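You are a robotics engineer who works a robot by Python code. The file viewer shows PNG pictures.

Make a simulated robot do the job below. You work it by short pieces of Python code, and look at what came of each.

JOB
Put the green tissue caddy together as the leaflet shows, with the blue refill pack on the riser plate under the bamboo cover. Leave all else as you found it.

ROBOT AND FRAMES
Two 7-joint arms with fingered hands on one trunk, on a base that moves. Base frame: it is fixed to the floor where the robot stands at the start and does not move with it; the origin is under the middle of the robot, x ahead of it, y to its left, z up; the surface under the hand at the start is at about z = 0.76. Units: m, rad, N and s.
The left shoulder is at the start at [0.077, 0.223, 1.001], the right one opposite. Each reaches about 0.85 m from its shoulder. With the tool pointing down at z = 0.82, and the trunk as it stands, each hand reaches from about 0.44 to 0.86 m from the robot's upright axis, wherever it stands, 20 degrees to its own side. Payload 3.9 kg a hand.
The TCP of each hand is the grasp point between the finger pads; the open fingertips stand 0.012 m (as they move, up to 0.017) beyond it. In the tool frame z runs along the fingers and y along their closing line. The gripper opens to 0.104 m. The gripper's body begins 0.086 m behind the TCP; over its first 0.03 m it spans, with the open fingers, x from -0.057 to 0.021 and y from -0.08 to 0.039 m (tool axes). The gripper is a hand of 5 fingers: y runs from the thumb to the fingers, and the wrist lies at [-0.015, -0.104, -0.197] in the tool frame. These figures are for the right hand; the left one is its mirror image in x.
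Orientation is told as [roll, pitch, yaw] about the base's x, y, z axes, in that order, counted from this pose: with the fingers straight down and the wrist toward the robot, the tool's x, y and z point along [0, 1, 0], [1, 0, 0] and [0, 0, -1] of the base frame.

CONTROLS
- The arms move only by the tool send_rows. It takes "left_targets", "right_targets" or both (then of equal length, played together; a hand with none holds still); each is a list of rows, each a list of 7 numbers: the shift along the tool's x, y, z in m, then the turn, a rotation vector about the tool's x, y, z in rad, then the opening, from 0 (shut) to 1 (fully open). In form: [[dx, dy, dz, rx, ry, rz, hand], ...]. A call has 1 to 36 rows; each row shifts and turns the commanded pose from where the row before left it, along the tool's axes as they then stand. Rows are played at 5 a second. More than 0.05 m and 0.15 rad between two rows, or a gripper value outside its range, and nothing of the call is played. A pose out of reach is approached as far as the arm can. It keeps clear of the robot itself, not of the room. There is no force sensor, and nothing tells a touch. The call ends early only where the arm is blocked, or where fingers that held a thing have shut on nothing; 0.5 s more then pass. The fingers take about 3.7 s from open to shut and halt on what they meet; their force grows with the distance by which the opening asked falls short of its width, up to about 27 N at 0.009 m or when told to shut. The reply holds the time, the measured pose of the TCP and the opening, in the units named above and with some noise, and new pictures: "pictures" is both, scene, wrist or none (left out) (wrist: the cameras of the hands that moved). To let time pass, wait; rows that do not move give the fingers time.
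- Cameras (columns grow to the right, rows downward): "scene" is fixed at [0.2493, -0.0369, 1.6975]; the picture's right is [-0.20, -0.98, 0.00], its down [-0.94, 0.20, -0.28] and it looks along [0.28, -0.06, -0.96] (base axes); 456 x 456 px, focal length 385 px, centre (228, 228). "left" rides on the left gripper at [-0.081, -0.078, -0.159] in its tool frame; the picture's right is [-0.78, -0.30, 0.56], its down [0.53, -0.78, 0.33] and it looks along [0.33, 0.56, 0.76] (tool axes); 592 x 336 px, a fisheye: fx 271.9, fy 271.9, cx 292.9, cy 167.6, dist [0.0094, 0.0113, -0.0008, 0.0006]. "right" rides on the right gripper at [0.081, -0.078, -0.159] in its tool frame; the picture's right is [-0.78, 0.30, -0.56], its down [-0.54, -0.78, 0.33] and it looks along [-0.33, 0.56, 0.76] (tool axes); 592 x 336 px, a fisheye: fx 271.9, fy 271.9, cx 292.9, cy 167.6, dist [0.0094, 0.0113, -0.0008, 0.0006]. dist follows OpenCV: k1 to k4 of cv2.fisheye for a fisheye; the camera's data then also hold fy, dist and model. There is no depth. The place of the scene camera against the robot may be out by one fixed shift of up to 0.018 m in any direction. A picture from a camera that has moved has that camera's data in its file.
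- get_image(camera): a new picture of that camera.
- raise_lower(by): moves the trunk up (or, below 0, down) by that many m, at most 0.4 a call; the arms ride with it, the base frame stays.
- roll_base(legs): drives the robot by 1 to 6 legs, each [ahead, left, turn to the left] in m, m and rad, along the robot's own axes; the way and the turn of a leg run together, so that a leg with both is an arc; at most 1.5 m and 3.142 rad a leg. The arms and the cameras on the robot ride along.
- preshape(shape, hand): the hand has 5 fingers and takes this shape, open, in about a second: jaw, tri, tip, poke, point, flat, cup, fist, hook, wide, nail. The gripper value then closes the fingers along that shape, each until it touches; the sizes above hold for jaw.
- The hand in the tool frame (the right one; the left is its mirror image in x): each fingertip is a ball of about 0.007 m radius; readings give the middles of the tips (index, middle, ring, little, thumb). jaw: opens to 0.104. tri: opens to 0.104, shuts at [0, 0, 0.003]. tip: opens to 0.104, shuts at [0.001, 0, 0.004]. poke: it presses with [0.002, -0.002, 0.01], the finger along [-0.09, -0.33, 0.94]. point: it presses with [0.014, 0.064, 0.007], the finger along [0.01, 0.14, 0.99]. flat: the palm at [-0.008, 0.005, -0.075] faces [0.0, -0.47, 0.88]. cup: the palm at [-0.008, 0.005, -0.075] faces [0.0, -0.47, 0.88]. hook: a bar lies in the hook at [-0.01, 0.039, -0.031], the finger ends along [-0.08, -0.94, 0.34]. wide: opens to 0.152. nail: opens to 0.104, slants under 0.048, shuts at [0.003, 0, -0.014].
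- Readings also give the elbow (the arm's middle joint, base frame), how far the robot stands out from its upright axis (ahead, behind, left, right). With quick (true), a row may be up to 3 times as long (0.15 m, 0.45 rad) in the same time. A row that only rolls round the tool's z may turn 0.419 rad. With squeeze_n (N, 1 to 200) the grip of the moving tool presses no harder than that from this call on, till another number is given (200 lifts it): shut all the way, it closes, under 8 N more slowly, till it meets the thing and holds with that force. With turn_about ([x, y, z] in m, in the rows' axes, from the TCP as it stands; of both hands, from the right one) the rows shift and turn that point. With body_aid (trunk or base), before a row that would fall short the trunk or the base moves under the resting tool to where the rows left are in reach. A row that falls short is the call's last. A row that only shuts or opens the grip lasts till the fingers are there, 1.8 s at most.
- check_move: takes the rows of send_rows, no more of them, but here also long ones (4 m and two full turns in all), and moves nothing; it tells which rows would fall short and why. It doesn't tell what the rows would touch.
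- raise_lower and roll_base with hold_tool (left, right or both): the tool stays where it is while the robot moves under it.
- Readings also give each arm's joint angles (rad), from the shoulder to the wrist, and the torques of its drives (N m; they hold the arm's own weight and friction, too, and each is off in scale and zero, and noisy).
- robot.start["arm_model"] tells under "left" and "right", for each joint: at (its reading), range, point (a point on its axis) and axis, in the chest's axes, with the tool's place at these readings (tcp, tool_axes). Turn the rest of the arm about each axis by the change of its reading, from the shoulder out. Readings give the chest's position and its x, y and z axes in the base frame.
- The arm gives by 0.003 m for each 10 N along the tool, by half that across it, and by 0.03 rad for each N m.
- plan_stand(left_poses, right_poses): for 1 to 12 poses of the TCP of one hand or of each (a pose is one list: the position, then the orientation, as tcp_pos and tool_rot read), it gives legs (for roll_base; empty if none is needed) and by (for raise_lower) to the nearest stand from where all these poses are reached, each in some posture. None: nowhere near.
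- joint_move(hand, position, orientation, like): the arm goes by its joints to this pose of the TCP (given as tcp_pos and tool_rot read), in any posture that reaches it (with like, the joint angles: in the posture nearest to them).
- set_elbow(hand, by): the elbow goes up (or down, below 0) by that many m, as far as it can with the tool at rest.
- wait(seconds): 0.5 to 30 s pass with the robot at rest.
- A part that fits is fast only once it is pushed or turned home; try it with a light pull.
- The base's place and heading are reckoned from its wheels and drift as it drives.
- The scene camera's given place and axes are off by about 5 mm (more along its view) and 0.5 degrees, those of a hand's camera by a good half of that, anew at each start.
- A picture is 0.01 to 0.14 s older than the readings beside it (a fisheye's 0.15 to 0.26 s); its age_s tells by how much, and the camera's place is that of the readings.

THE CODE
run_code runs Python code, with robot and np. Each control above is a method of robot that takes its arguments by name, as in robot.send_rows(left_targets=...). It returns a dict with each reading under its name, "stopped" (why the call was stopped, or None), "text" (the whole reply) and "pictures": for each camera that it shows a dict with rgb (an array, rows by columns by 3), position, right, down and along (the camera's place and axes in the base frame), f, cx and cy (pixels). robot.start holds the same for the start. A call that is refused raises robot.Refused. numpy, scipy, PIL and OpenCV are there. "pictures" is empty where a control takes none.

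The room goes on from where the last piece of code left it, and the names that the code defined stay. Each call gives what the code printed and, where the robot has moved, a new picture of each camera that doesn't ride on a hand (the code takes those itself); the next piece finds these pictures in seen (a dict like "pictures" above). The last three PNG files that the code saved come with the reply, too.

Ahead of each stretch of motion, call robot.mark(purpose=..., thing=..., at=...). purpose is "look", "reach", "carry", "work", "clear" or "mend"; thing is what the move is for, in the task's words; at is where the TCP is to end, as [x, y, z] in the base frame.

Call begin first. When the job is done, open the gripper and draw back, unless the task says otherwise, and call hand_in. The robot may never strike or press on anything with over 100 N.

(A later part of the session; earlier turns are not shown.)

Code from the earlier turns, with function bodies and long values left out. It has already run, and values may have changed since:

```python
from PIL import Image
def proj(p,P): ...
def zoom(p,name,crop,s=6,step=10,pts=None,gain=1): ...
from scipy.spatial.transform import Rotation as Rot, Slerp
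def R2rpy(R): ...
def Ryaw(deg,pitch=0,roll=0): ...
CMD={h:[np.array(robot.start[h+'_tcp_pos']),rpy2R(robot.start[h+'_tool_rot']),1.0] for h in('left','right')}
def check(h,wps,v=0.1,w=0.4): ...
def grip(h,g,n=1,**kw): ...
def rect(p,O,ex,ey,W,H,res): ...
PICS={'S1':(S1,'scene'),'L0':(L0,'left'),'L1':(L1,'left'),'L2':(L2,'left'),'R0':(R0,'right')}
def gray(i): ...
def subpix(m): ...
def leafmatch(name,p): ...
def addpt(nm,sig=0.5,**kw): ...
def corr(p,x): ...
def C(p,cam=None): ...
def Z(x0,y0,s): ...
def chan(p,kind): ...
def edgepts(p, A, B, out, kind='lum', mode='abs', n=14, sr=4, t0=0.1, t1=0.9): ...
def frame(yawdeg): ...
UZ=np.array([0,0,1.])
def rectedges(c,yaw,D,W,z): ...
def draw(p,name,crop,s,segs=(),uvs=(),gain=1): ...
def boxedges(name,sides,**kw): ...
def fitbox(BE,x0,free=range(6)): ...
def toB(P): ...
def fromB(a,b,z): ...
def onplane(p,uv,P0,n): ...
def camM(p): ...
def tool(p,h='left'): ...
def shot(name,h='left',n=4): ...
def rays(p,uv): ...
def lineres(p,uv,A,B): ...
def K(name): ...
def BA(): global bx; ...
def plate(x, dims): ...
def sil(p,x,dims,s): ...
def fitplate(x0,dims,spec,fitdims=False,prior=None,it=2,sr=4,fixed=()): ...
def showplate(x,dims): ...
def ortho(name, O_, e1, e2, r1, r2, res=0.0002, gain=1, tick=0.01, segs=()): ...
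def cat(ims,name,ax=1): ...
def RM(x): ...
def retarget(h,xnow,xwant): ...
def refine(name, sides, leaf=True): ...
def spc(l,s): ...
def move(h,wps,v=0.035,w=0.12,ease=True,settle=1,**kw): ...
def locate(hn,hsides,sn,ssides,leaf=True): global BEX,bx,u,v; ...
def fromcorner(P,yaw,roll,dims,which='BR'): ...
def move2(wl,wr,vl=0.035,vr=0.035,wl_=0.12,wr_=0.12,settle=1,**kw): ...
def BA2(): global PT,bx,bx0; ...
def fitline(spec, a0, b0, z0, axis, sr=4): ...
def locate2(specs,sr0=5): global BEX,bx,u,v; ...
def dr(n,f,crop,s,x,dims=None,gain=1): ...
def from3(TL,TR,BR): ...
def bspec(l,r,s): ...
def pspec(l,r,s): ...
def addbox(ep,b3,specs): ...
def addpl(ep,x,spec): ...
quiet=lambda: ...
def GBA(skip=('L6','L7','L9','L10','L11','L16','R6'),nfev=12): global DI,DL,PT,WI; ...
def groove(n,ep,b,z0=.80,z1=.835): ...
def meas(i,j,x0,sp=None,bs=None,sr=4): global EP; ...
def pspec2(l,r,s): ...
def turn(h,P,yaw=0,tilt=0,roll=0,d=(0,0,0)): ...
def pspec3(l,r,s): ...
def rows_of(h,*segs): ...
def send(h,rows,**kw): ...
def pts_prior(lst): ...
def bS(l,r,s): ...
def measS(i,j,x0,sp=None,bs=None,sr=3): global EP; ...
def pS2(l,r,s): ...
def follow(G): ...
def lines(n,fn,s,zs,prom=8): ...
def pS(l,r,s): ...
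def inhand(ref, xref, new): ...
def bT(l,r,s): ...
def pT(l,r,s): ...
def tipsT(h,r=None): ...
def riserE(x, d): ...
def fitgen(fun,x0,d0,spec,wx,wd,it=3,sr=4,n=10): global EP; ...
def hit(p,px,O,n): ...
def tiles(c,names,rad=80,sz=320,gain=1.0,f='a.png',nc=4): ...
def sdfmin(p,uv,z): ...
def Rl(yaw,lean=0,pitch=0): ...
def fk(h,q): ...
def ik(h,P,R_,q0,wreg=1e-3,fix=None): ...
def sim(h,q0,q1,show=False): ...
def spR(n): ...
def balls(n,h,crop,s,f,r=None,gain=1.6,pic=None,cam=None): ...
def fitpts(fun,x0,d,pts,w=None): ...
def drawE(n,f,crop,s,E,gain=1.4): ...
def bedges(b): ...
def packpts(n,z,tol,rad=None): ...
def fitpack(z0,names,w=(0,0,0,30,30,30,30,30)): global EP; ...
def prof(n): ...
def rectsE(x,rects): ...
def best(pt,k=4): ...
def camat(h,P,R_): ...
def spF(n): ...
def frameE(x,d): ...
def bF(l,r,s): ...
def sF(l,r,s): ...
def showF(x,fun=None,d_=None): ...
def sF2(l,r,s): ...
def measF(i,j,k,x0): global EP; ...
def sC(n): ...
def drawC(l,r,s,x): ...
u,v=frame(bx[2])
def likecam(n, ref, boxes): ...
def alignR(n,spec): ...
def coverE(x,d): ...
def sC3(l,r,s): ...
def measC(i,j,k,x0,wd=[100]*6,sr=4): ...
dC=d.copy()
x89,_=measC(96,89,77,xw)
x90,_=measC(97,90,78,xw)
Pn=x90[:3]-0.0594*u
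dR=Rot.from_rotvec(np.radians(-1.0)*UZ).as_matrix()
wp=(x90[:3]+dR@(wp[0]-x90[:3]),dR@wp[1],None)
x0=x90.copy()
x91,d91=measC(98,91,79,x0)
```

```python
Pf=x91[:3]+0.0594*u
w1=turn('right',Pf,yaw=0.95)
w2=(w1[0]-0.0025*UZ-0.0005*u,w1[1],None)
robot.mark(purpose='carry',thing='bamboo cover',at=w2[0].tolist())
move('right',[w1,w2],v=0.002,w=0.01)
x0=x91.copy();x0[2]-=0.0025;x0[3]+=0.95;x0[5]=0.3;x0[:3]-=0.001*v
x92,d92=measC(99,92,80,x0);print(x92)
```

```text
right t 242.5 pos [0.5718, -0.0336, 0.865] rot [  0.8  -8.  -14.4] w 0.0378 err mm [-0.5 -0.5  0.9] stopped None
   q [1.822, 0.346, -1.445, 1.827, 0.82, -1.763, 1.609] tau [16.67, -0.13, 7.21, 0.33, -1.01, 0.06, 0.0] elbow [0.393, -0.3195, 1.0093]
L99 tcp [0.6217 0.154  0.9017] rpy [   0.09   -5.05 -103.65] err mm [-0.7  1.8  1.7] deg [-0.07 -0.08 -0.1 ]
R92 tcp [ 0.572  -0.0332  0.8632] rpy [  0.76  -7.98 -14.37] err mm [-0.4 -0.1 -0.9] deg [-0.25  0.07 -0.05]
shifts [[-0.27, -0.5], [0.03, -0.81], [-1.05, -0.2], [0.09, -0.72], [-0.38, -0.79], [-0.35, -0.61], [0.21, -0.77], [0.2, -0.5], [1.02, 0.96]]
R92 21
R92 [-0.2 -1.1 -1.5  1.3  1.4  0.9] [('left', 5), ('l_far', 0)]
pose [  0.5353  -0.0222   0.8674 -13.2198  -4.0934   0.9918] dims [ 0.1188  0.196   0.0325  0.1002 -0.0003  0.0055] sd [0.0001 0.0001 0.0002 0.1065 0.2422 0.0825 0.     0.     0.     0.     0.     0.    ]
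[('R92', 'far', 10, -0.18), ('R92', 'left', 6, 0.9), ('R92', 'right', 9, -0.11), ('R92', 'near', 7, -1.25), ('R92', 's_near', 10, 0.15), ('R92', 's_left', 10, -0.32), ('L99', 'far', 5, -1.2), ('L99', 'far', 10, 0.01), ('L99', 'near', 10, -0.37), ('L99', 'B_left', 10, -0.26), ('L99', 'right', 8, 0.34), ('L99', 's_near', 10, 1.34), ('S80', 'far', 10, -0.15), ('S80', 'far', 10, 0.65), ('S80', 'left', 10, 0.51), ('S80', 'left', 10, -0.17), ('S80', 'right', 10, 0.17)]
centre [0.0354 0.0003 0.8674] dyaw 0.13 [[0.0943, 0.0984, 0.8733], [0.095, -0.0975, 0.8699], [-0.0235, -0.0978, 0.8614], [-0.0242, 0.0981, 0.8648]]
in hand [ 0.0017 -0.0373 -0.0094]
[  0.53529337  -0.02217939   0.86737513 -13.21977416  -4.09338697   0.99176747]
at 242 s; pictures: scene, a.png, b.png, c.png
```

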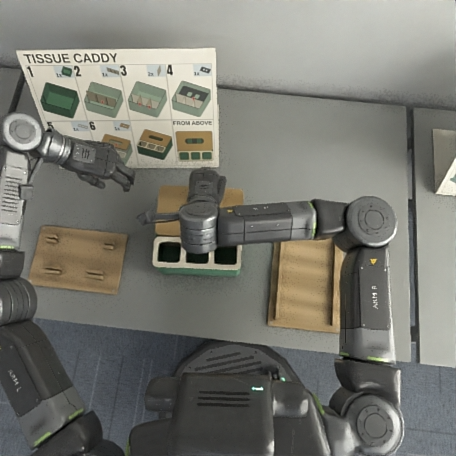

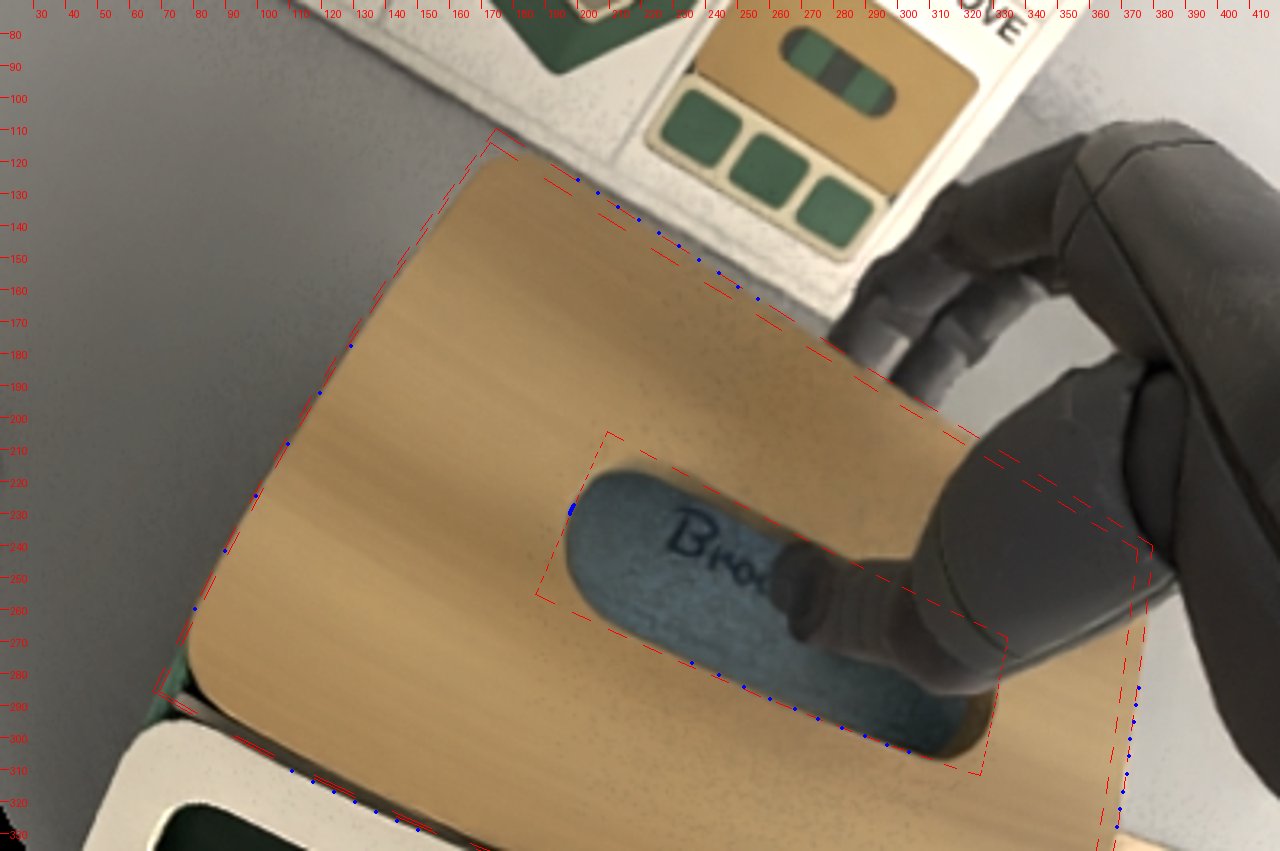

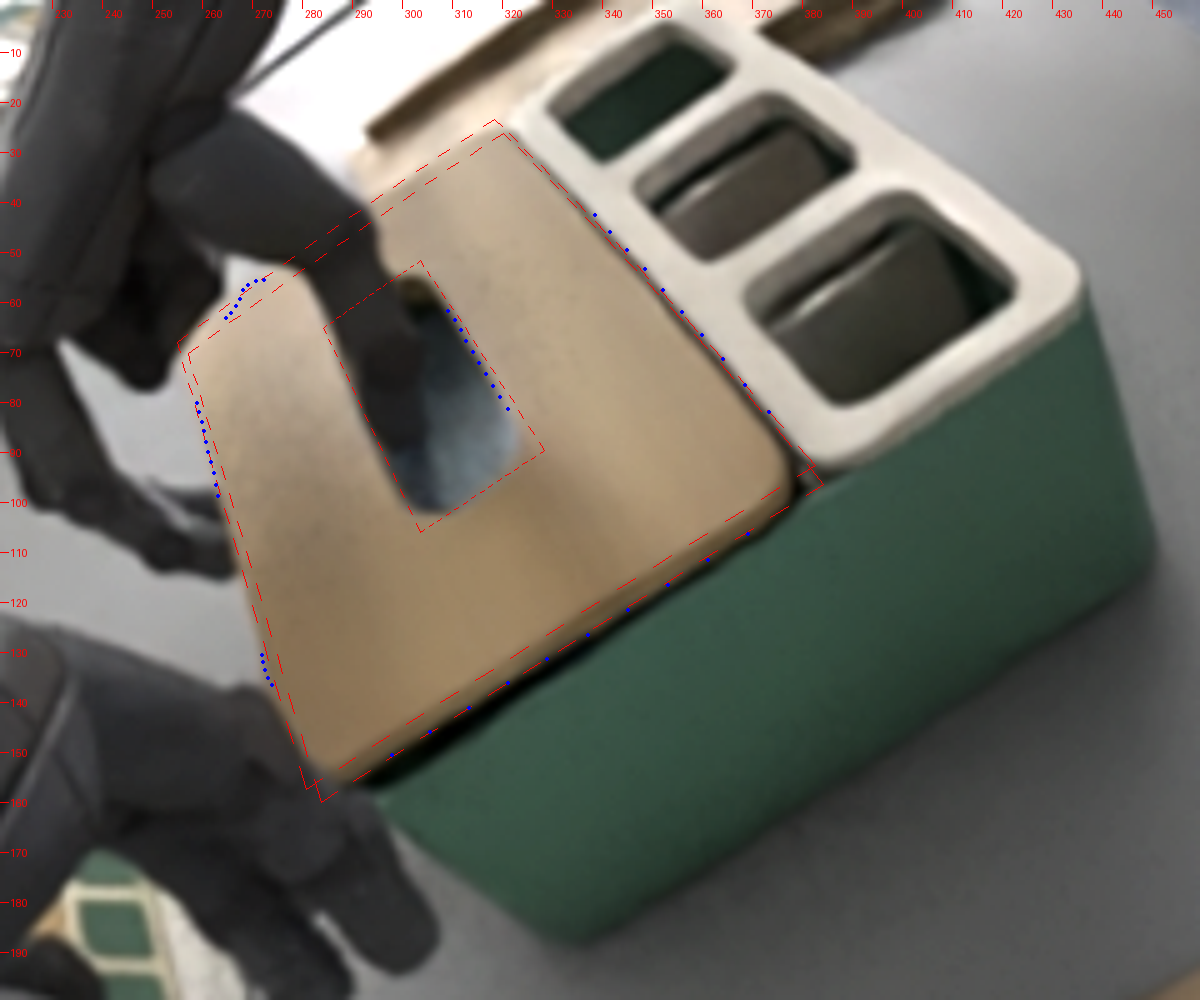

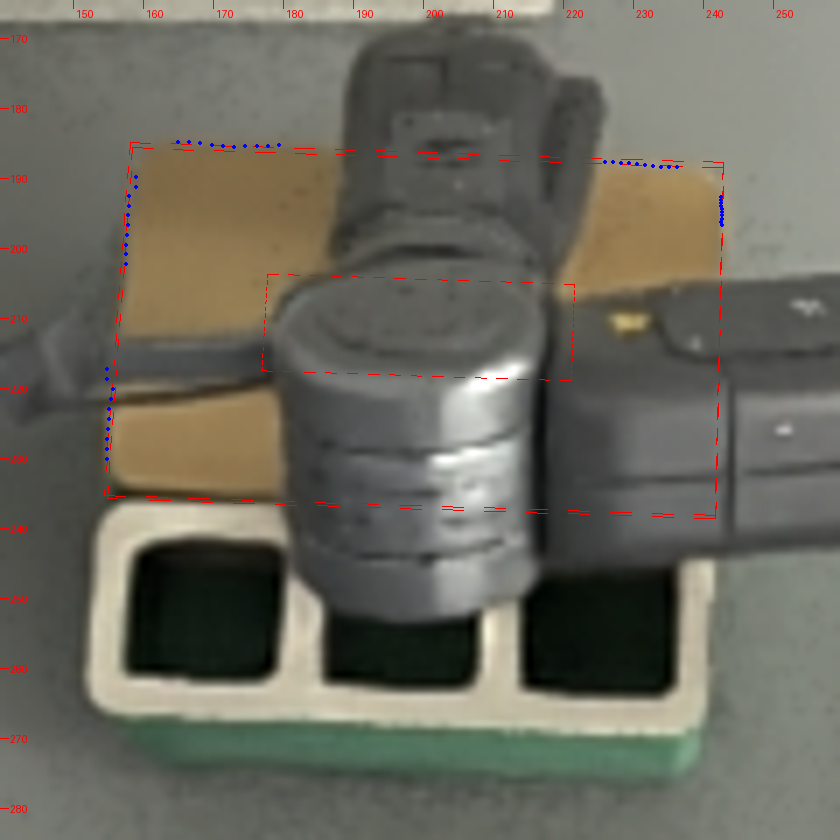

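```python
def sC3(l,r,s): return [(r,'far',.1,.33,'rb','fall'),(r,'left',.12,.88,'rb','fall'),(r,'right',.35,.7,'rb','fall'),(r,'near',.72,.88,'rb','fall'),(r,'s_near',.2,.7,'red','rise'),(r,'s_left',.47,.53,'red','rise'),
  (l,'far',.13,.22,'blue','rise'),(l,'far',.55,.8,'rb','fall'),(l,'near',.4,.9,'rb','fall'),(l,'B_left',.15,.85,'red','fall'),(l,'right',.12,.22,'blue','rise'),(l,'s_near',.3,.8,'rb','rise'),
  (s,'far',.08,.25,'rb','fall'),(s,'far',.8,.92,'rb','fall'),(s,'left',.65,.9,'red','fall'),(s,'left',.1,.25,'red','fall'),(s,'right',.1,.18,'blue','rise')]
x93,d93=measC(100,93,81,(x91+x92)/2);print(x93)
x,d=fitgen(coverE,x91,dC,sC3('L98','R91','S79'),[.01]*6,[100]*6,sr=4);showF(x,coverE,d)
ims=[]
for n in ('R89','R90','R91','R93'):
    zoom(K(n),'t.png',(50,260,170,336),5,gain=1.5);ims.append(np.array(Image.open('t.png')))
Image.fromarray(np.vstack([np.hstack(ims[:2]),np.hstack(ims[2:])])).save('a.png')
ims=[]
for n in ('L96','L97','L98','L100'):
    zoom(K(n),'t.png',(270,60,400,170),5,gain=1.6);ims.append(np.array(Image.open('t.png')))
Image.fromarray(np.vstack([np.hstack(ims[:2]),np.hstack(ims[2:])])).save('c.png')
import os;os.remove('t.png')
```

```text
L100 tcp [0.6217 0.154  0.9017] rpy [   0.09   -5.05 -103.65] err mm [-0.7  1.8  1.7] deg [-0.07 -0.08 -0.1 ]
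R93 tcp [ 0.572  -0.0332  0.8632] rpy [  0.76  -7.98 -14.37] err mm [-0.4 -0.1 -0.9] deg [-0.25  0.07 -0.05]
shifts [[-0.29, -0.48], [0.02, -0.84], [-1.03, -0.2], [0.07, -0.73], [-0.32, -0.77], [-0.38, -0.6], [0.53, -0.65], [-0.24, -0.5], [1.0, 0.99]]
R93 21
R93 [-0.1 -1.1 -1.4  1.3  1.2  1.2] [('left', 5), ('l_far', 0)]
pose [  0.5361  -0.0229   0.8662 -14.2505  -3.2684   0.7765] dims [ 0.1188  0.196   0.0325  0.1002 -0.0003  0.0055] sd [0.0001 0.0001 0.0001 0.0861 0.2207 0.0892 0.     0.     0.     0.     0.     0.    ]
[('R93', 'far', 10, 0.08), ('R93', 'left', 10, 0.47), ('R93', 'right', 9, -0.29), ('R93', 'near', 9, -0.0), ('R93', 's_near', 10, -0.5), ('R93', 's_left', 10, -0.63), ('L100', 'far', 6, -0.5), ('L100', 'far', 10, -0.3), ('L100', 'near', 10, 0.45), ('L100', 'B_left', 10, 0.54), ('L100', 'right', 10, 0.84), ('L100', 's_near', 10, 0.49), ('S81', 'far', 10, 0.34), ('S81', 'far', 10, 0.24), ('S81', 'left', 10, -0.15), ('S81', 'left', 10, -0.19), ('S81', 'right', 10, 0.7)]
centre [ 0.0363 -0.0002  0.8662] dyaw -0.9 [[0.0971, 0.0969, 0.8709], [0.0941, -0.0991, 0.8682], [-0.0244, -0.0972, 0.8615], [-0.0215, 0.0987, 0.8641]]
in hand [ 0.0013 -0.0365 -0.0081]
[  0.5361124   -0.02286789   0.86618673 -14.25050808  -3.26839774   0.77651831]
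pose [  0.5363  -0.0217   0.8677 -14.4496  -3.2555   1.3882] dims [ 0.1188  0.196   0.0325  0.1002 -0.0003  0.0055] sd [0.0001 0.0001 0.0001 0.0808 0.2065 0.0786 0.     0.     0.     0.     0.     0.    ]
[('R91', 'far', 10, 0.15), ('R91', 'left', 10, 0.01), ('R91', 'right', 9, -0.18), ('R91', 'near', 8, -0.03), ('R91', 's_near', 10, -0.55), ('R91', 's_left', 10, -0.2), ('L98', 'far', 6, -0.0), ('L98', 'far', 10, -0.3), ('L98', 'near', 10, 0.5), ('L98', 'B_left', 10, 0.43), ('L98', 'right', 10, 0.44), ('L98', 's_near', 10, 0.49), ('S79', 'far', 10, 0.1), ('S79', 'far', 10, -0.1), ('S79', 'left', 10, 0.34), ('S79', 'left', 10, 0.1), ('S79', 'right', 10, 0.3)]
centre [0.0362 0.001  0.8677] dyaw -1.1 [[0.0973, 0.0978, 0.8734], [0.0938, -0.0981, 0.8687], [-0.0248, -0.0958, 0.862], [-0.0213, 0.1001, 0.8667]]
at 242 s; pictures: b.png, a.png, c.png
```

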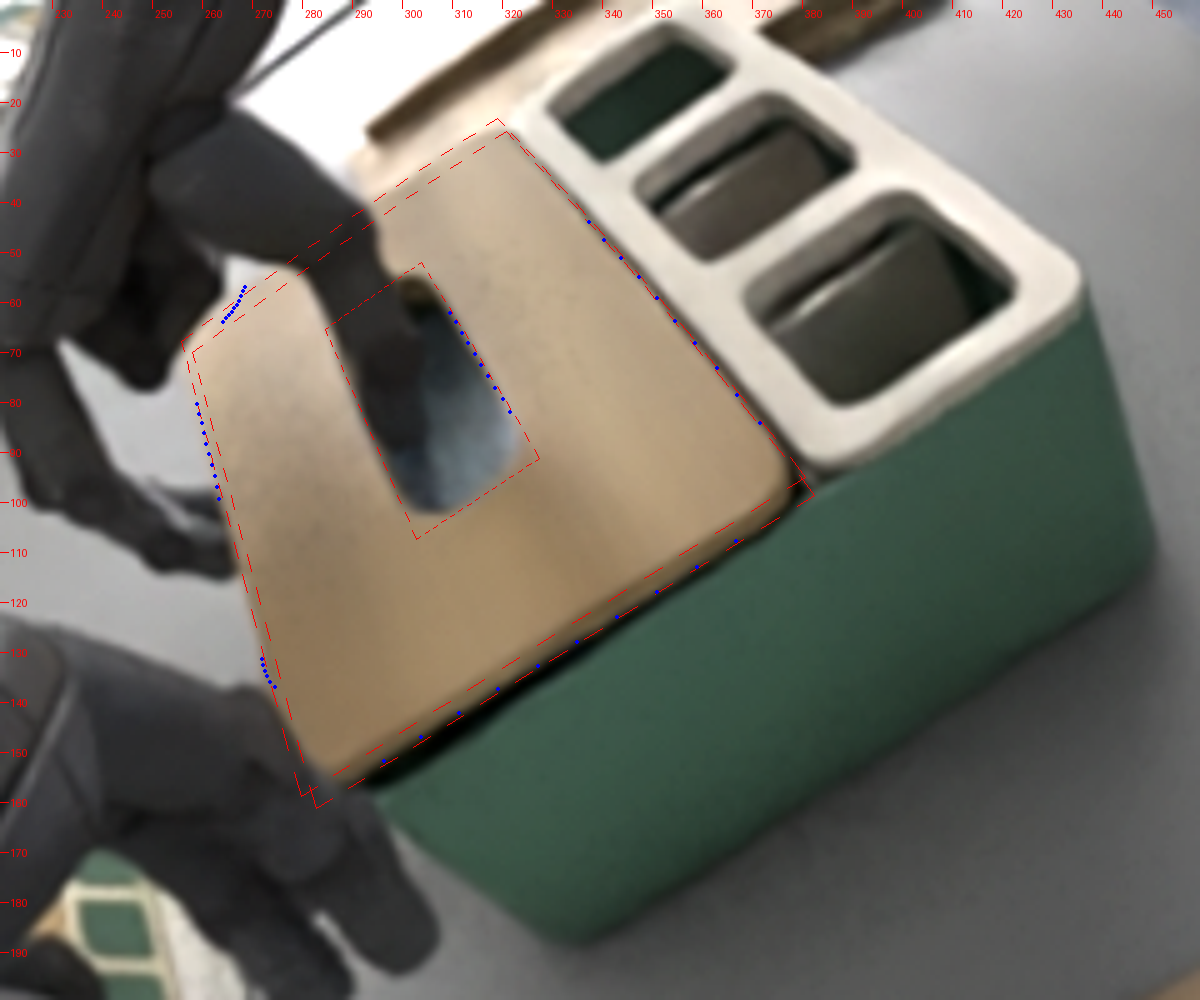

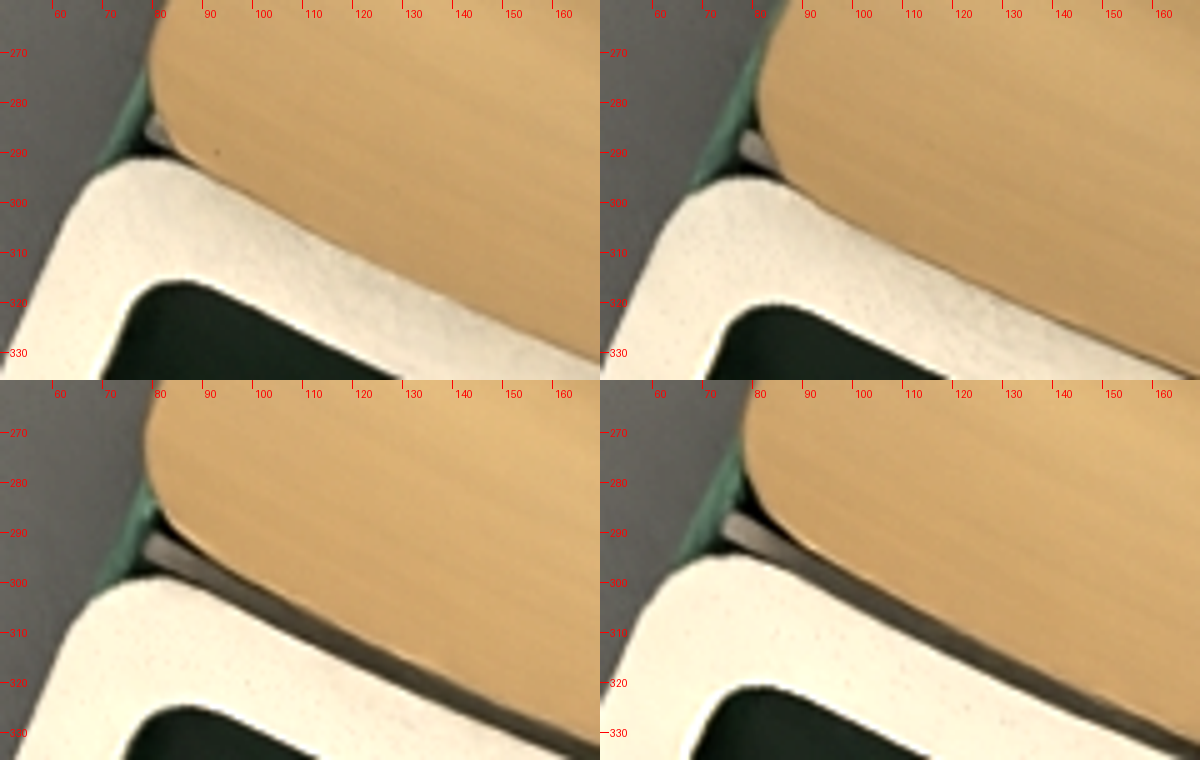

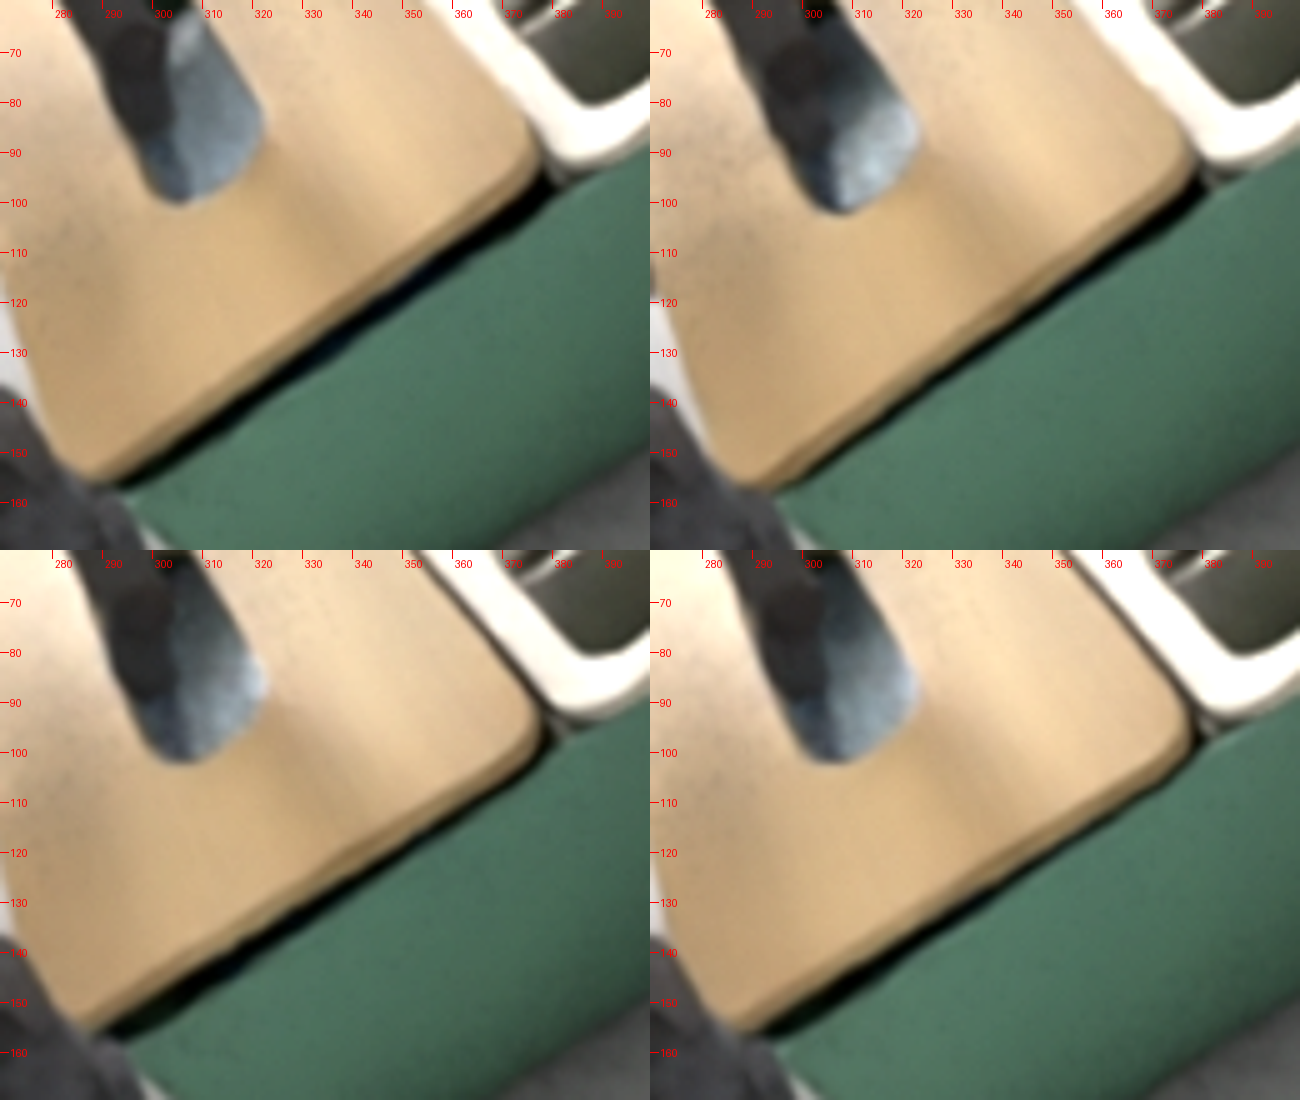

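```python
w1=turn('right',CMD['right'][0],yaw=1.0,d=(-0.0010,0.0006,-0.001))
robot.mark(purpose='carry',thing='bamboo cover',at=w1[0].tolist())
move('right',[w1],v=0.002,w=0.01)
x0=x93.copy();x0[2]-=0.001;x0[3]+=0.7;x0[:3]-=0.001*u
x94,d94=measC(101,94,82,x0);print(x94)
```

```text
right t 243.3 pos [0.5725, -0.0306, 0.8636] rot [  1.   -8.1 -13.3] w 0.0377 err mm [1.  1.7 0.5] stopped None
   q [1.82, 0.351, -1.443, 1.834, 0.819, -1.749, 1.597] tau [17.0, -0.81, 6.47, -0.18, -0.94, 0.05, -0.11] elbow [0.3891, -0.3133, 1.0062]
L101 tcp [0.6217 0.1538 0.9016] rpy [   0.09   -5.04 -103.65] err mm [-0.6  1.6  1.6] deg [-0.06 -0.08 -0.1 ]
R94 tcp [ 0.5732 -0.0309  0.8628] rpy [  0.85  -8.01 -13.38] err mm [ 1.8  1.5 -0.3] deg [-0.17  0.02 -0.04]
shifts [[0.19, -0.52], [-0.02, -0.83], [-1.03, -0.2], [0.05, -0.7], [-0.44, -0.65], [-0.24, -0.7], [0.34, -0.89], [-0.2, -0.56], [1.02, 0.96]]
R94 19
R94 [ 0.4  1.1 -1.5 -1.   0.4  1.9] [('left', 6), ('l_far', 2)]
pose [  0.5355  -0.0224   0.8651 -13.0799  -2.5712   0.3093] dims [ 0.1188  0.196   0.0325  0.1002 -0.0003  0.0055] sd [0.0001 0.0001 0.0002 0.0822 0.2255 0.1    0.     0.     0.     0.     0.     0.    ]
[('R94', 'far', 10, 0.0), ('R94', 'left', 10, 0.17), ('R94', 'right', 9, -0.56), ('R94', 'near', 9, 0.09), ('R94', 's_near', 10, -0.72), ('R94', 's_left', 10, -0.59), ('L101', 'far', 10, -0.2), ('L101', 'far', 10, -0.2), ('L101', 'near', 10, 0.64), ('L101', 'B_left', 10, 0.6), ('L101', 'right', 8, 1.21), ('L101', 's_near', 10, 0.4), ('S82', 'far', 10, 0.44), ('S82', 'far', 10, -0.0), ('S82', 'left', 10, 0.14), ('S82', 'left', 10, 0.09), ('S82', 'right', 10, 0.4)]
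centre [0.0356 0.0001 0.8651] dyaw 0.27 [[0.0944, 0.0984, 0.8682], [0.0954, -0.0976, 0.8672], [-0.0232, -0.0982, 0.8619], [-0.0242, 0.0978, 0.8629]]
in hand [-0.0004 -0.038  -0.0076]
[  0.53547077  -0.02242265   0.86505622 -13.07990033  -2.57116513   0.30934202]
at 243 s; pictures: scene, a.png, b.png, c.png
```

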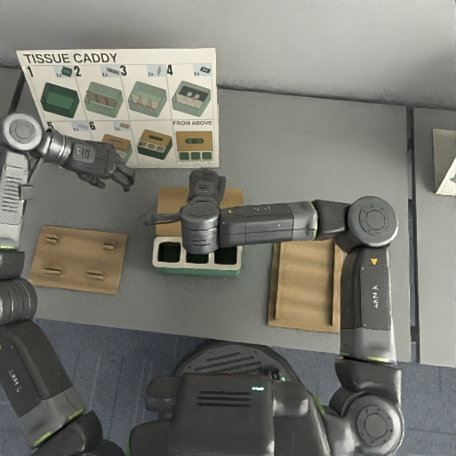

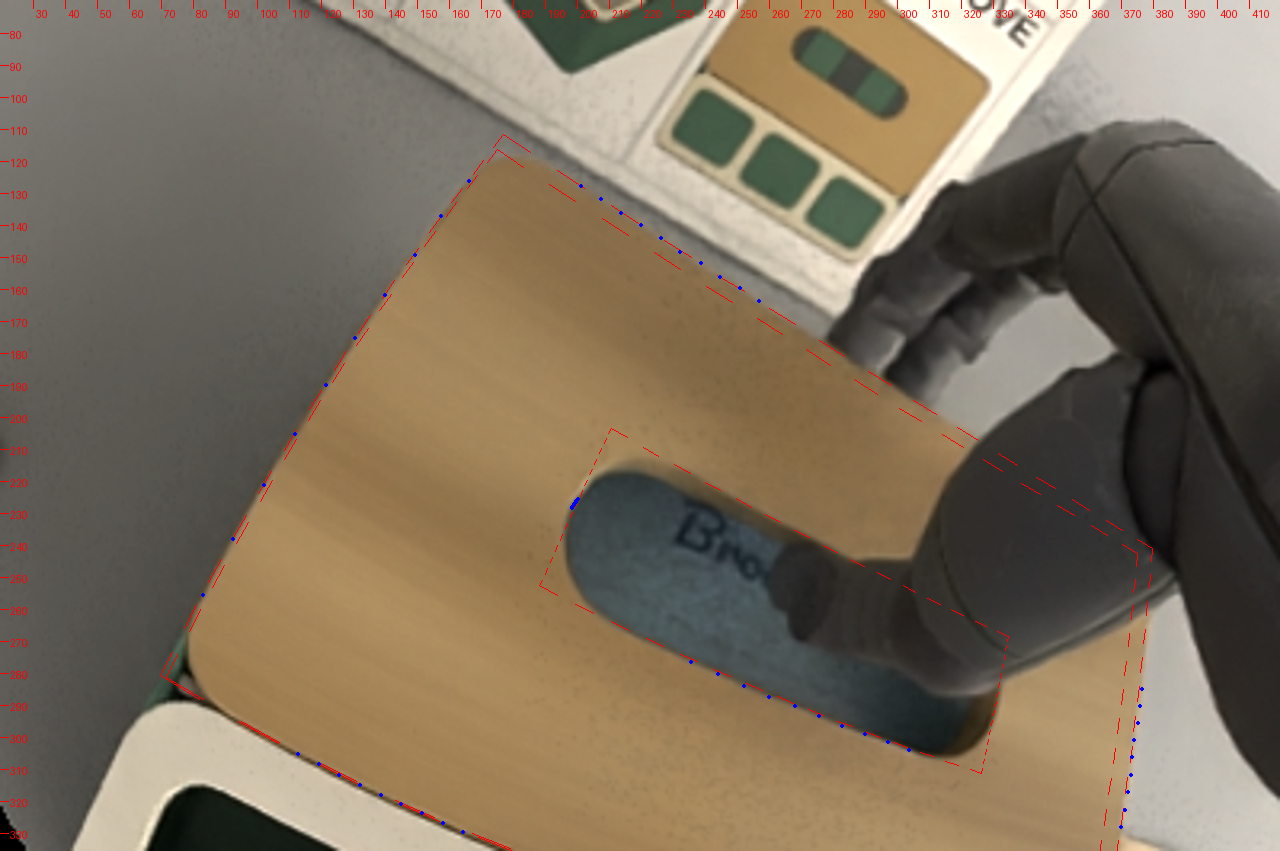

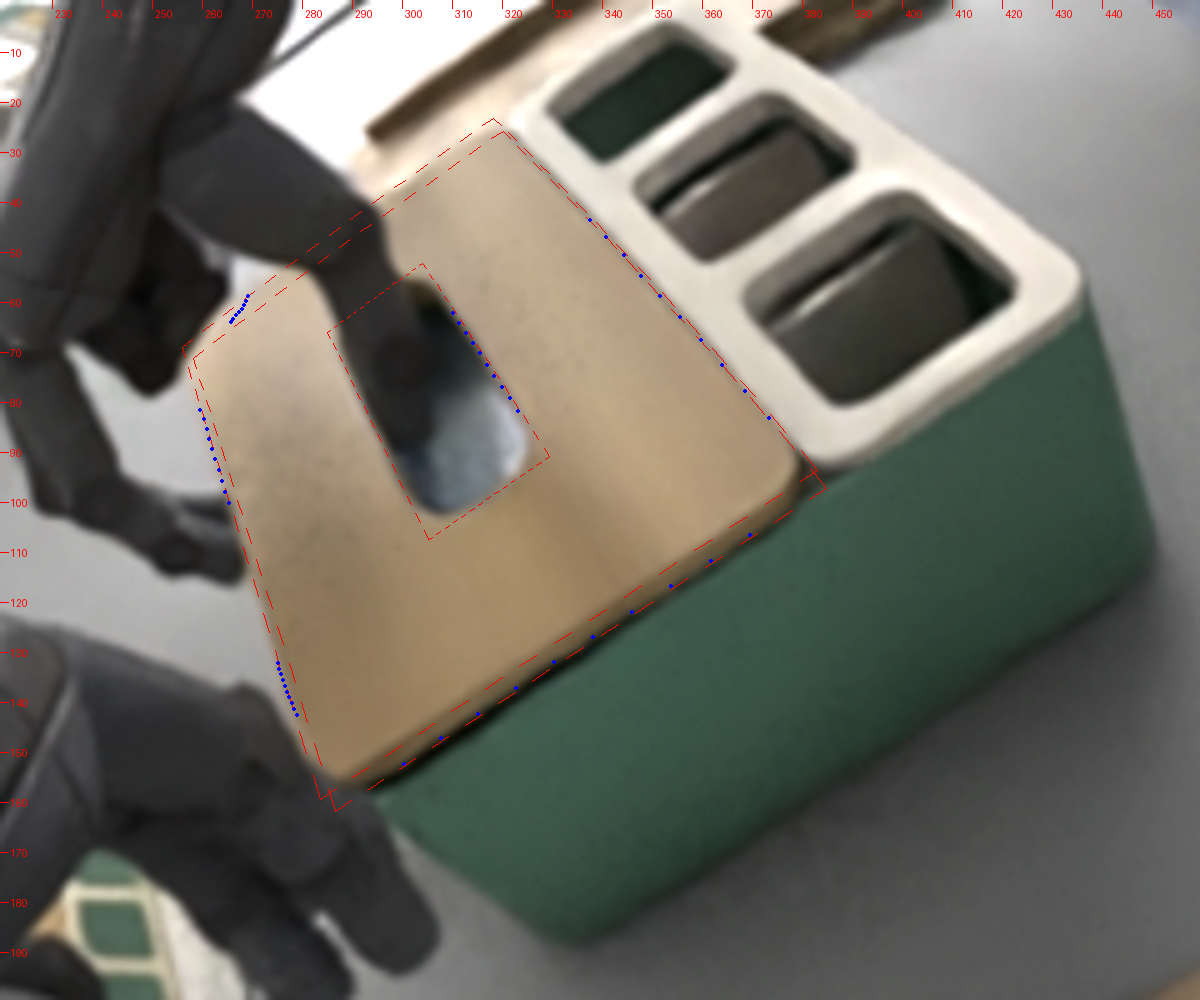

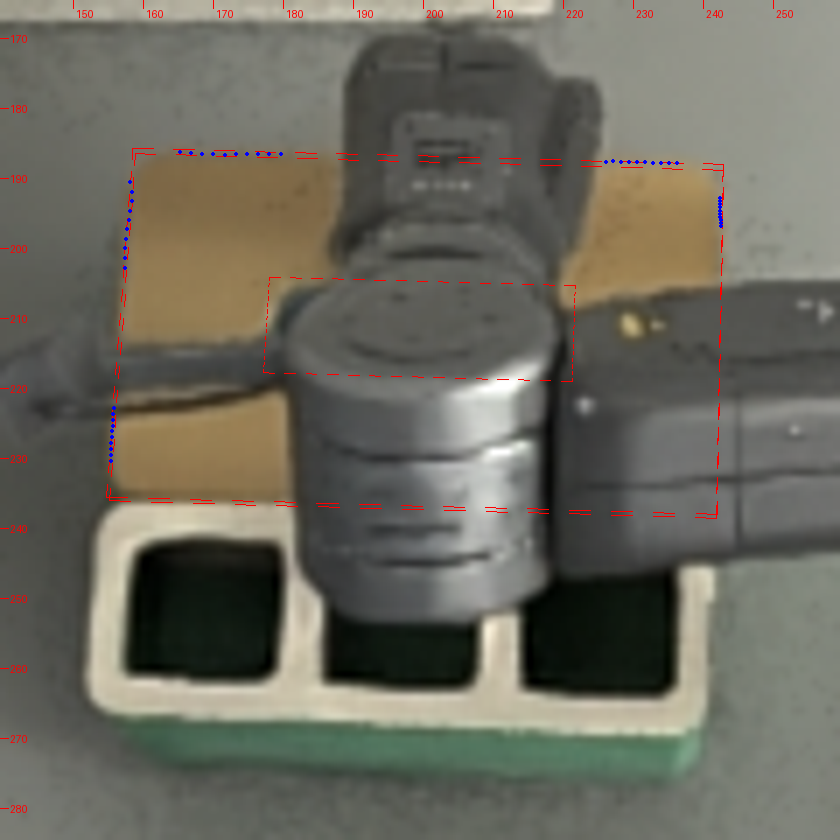

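```python
w1=turn('right',CMD['right'][0],yaw=-0.1,d=(-0.0007,0,-0.0008))
robot.mark(purpose='carry',thing='bamboo cover',at=w1[0].tolist())
move('right',[w1],v=0.002,w=0.01,settle=0)
robot.mark(purpose='clear',thing='bamboo cover',at=w1[0].tolist())
grip('right',0.5,2)
x0=x94.copy();x0[2]-=0.003;x0[4]=0
x95,d95=measC(102,95,83,x0);print(x95)
```

```text
right t 243.7 pos [0.5712, -0.0322, 0.8634] rot [  1.   -8.1 -13.3] w 0.0377 err mm [ 0.4 -0.1  1.1] stopped None
   q [1.82, 0.351, -1.445, 1.838, 0.819, -1.752, 1.599] tau [16.11, -0.5, 7.15, 0.35, -0.97, 0.12, -0.03] elbow [0.3891, -0.3133, 1.0062]
right t 245.5 pos [0.5704, -0.0321, 0.8632] rot [  1.   -8.  -13.3] w 0.0517 err mm [-0.4  0.   0.9] stopped None
   q [1.819, 0.349, -1.443, 1.836, 0.819, -1.751, 1.599] tau [16.3, -0.14, 6.3, 0.02, -0.89, 0.08, -0.01] elbow [0.3911, -0.3161, 1.0081]
   tips [[0.0092, 0.0328, 0.0037], [-0.0078, 0.0333, 0.0035], [-0.0246, -0.0066, -0.0562], [-0.0365, -0.0078, -0.0628], [-0.0008, -0.0335, 0.0026]]
L102 tcp [0.6217 0.1539 0.9017] rpy [   0.09   -5.04 -103.65] err mm [-0.6  1.7  1.7] deg [-0.06 -0.08 -0.1 ]
R95 tcp [ 0.5694 -0.0313  0.8614] rpy [  0.78  -7.86 -13.34] err mm [-1.4  0.8 -1. ] deg [-0.21  0.18  0.09]
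shifts [[-0.31, -0.45], [-0.03, -0.82], [-1.03, -0.16], [0.04, -0.61], [-0.39, -0.57], [0.01, -0.38], [-0.0, -0.61], [-0.2, -0.56], [0.99, 1.01]]
R95 17
R95 [-0.2 -1.2 -0.7  3.2 -0.2  0.1] [('left', 7), ('l_far', 3)]
pose [  0.535   -0.0223   0.8617 -13.5648   0.603    0.3054] dims [ 0.1188  0.196   0.0325  0.1002 -0.0003  0.0055] sd [0.0001 0.0001 0.0002 0.082  0.222  0.1032 0.     0.     0.     0.     0.     0.    ]
[('R95', 'far', 10, 0.21), ('R95', 'left', 10, 0.19), ('R95', 'right', 9, -0.19), ('R95', 'near', 9, 0.03), ('R95', 's_near', 10, -0.62), ('R95', 's_left', 10, -0.4), ('L102', 'far', 10, -0.19), ('L102', 'far', 10, -0.15), ('L102', 'near', 10, 0.77), ('L102', 'B_left', 8, 1.04), ('L102', 'right', 4, 0.04), ('L102', 's_near', 10, 0.56), ('S83', 'far', 10, 0.21), ('S83', 'far', 10, 0.15), ('S83', 'left', 10, -0.31), ('S83', 'left', 10, -0.04), ('S83', 'right', 10, 0.25)]
centre [0.0351 0.0002 0.8617] dyaw -0.21 [[0.0949, 0.0979, 0.8616], [0.0941, -0.098, 0.8606], [-0.0246, -0.0976, 0.8618], [-0.0239, 0.0984, 0.8629]]
in hand [ 0.0009 -0.0351 -0.0052]
[  0.53502495  -0.02225892   0.86172227 -13.564777     0.60296427   0.30536908]
at 245 s; pictures: scene, a.png, b.png, c.png
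```

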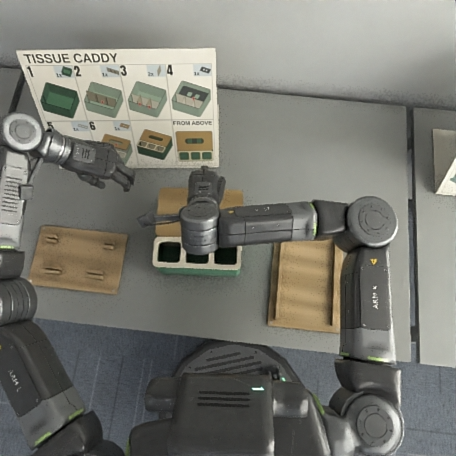

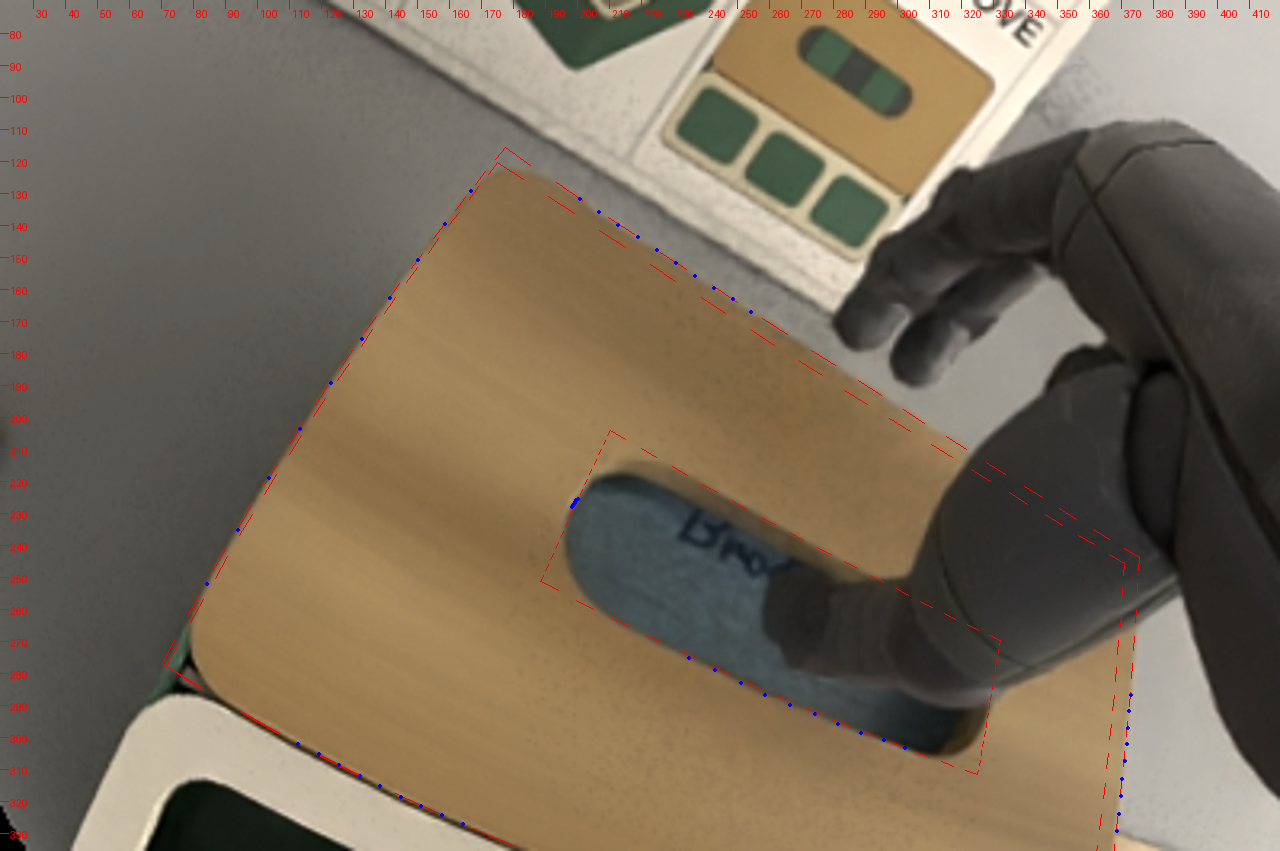

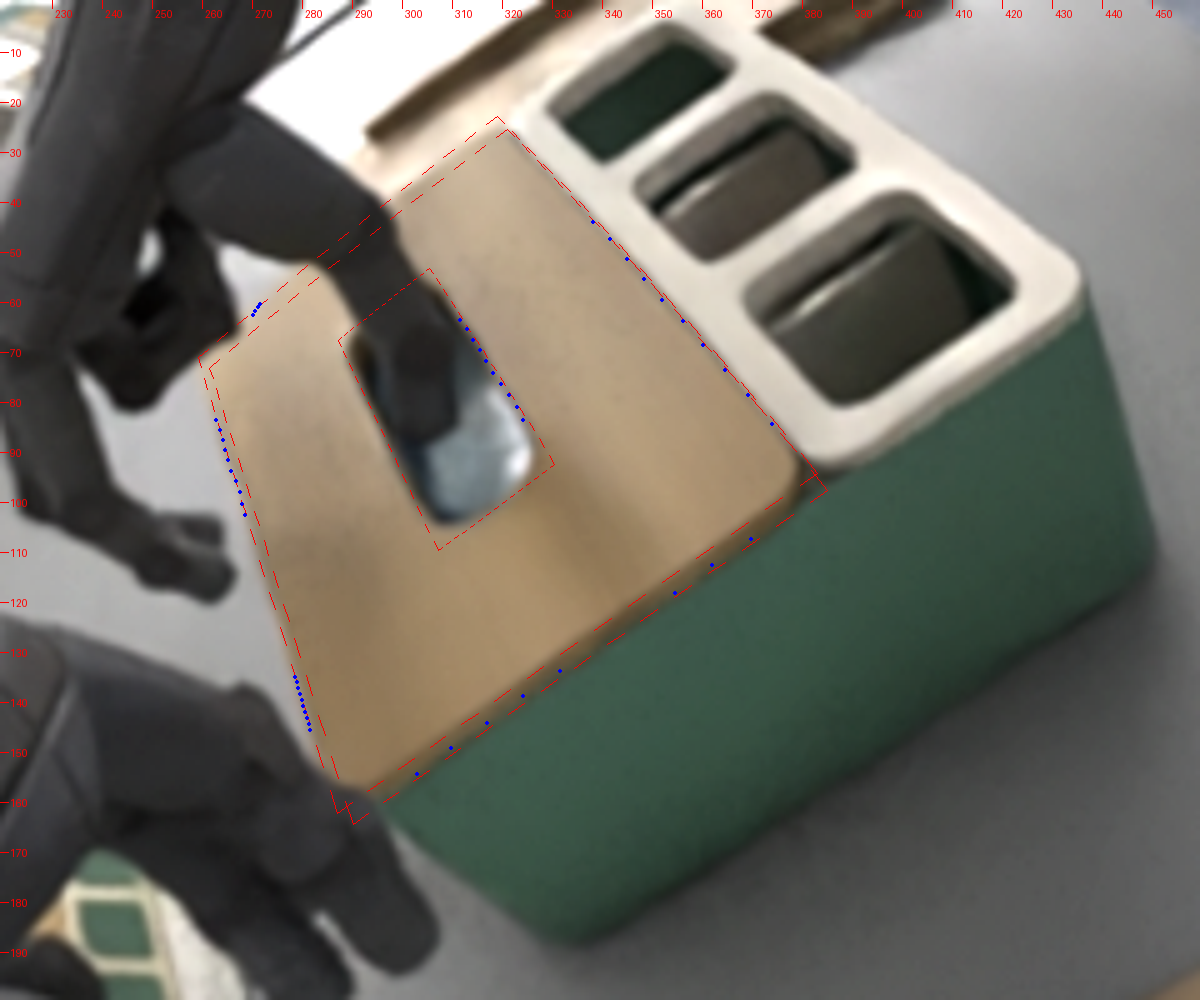

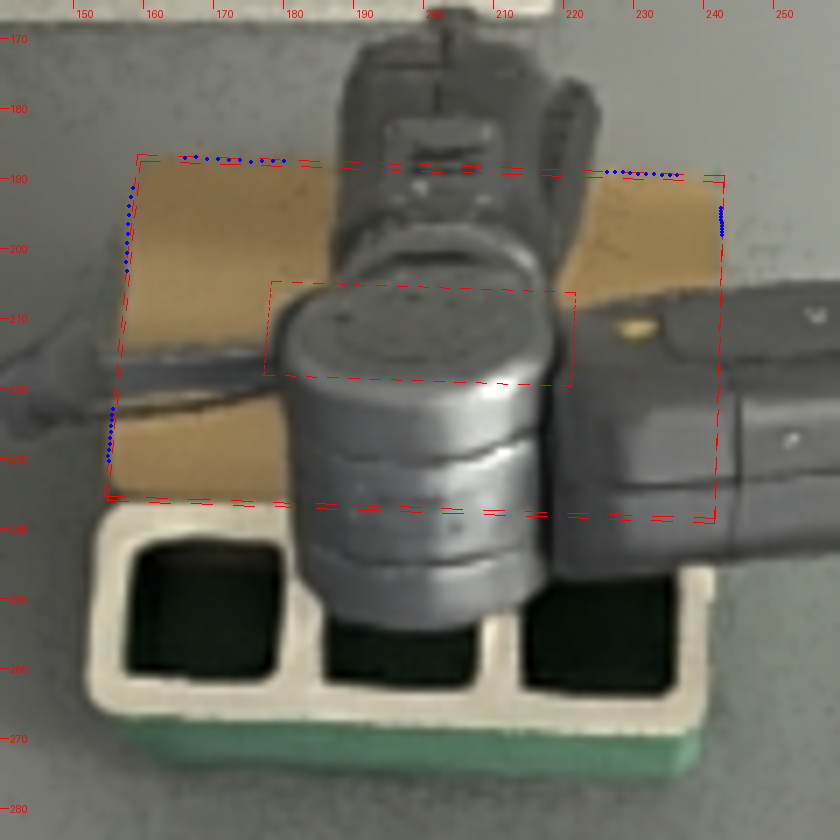

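```python
print(robot.start['right_tcp_pos'],robot.start['right_tool_rot'],robot.start['left_tcp_pos'],robot.start['left_tool_rot'])
p0=CMD['right'][0].copy()
pe=np.array([0.50,-0.29,0.94]);Re=Ryaw(35,-8,0)
cpos=pe+Re@np.array([0.081,-0.078,-0.159]);print(toB(cpos))
cam=dict(K('R95'));cam.update(position=cpos,right=Re@np.array([-0.78,0.30,-0.56]),down=Re@np.array([-0.54,-0.78,0.33]),along=Re@np.array([-0.33,0.56,0.76]))
for a,b in ((.095,-.098),(0,-.098),(-.095,-.098),(.095,.098)): print(a,b,proj(cam,fromB(a,b,.858)))
WP=[(p0+0.04*UZ,None,0.5),(pe,Re,1.0)]
check('right',WP)
```

```text
[0.4169, -0.4566, 0.9163] [0.001, 0.002, -0.001] [0.476, 0.0274, 0.9394] [0.0, 0.002, 0.0]
[-0.06368304 -0.28885449  1.08659712]
0.095 -0.098 [220.09486869  97.46042316]
0 -0.098 [142.81401874  93.67447604]
-0.095 -0.098 [53.25430798 93.53839346]
0.095 0.098 [195.06406186   5.33119509]
every row is in reach
right fingertips at the last pose, as now bent (base frame): [[0.523, -0.263, 0.941], [0.533, -0.277, 0.941], [0.503, -0.318, 0.995], [0.509, -0.329, 1.002], [0.474, -0.309, 0.933]]
at 245 s; pictures: scene
```

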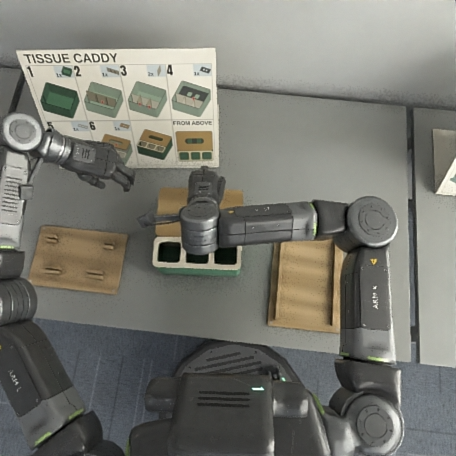

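```python
pe=np.array([0.50,-0.30,0.93]);Re=Ryaw(30,-8,0)
WP=[(p0+0.04*UZ,None,0.5),(pe,Re,1.0)]
robot.mark(purpose='clear',thing='bamboo cover',at=pe.tolist())
move('right',WP,v=0.025,w=0.1)
shot('L103');shot('R96','right');shot('S84','scene')
zoom(K('R96'),'a.png',(0,0,300,200),4,gain=1.3);zoom(K('L103'),'b.png',(220,0,460,200),5,gain=1.3);zoom(K('S84'),'c.png',(10,35,270,295),4.5,gain=1.1)
```

```text
right t 249.7 pos [0.4995, -0.2983, 0.9302] rot [ 0.  -8.  29.9] w 0.1003 err mm [-0.5  1.7  0.2] stopped None
   q [1.775, 1.37, -1.152, 2.028, 1.613, -1.141, 0.169] tau [9.21, -0.67, 6.58, -0.6, -0.2, 0.87, -0.03] elbow [0.163, -0.5401, 1.0076]
L103 tcp [0.6207 0.1526 0.9028] rpy [  -0.05   -4.88 -103.66] err mm [-1.7  0.4  2.8] deg [ 0.12  0.03 -0.13]
R96 tcp [ 0.5004 -0.2985  0.9299] rpy [-0.19 -8.01 29.94] err mm [ 0.4  1.5 -0.1] deg [-0.16 -0.1  -0.09]
at 250 s; pictures: scene, a.png, b.png, c.png
```

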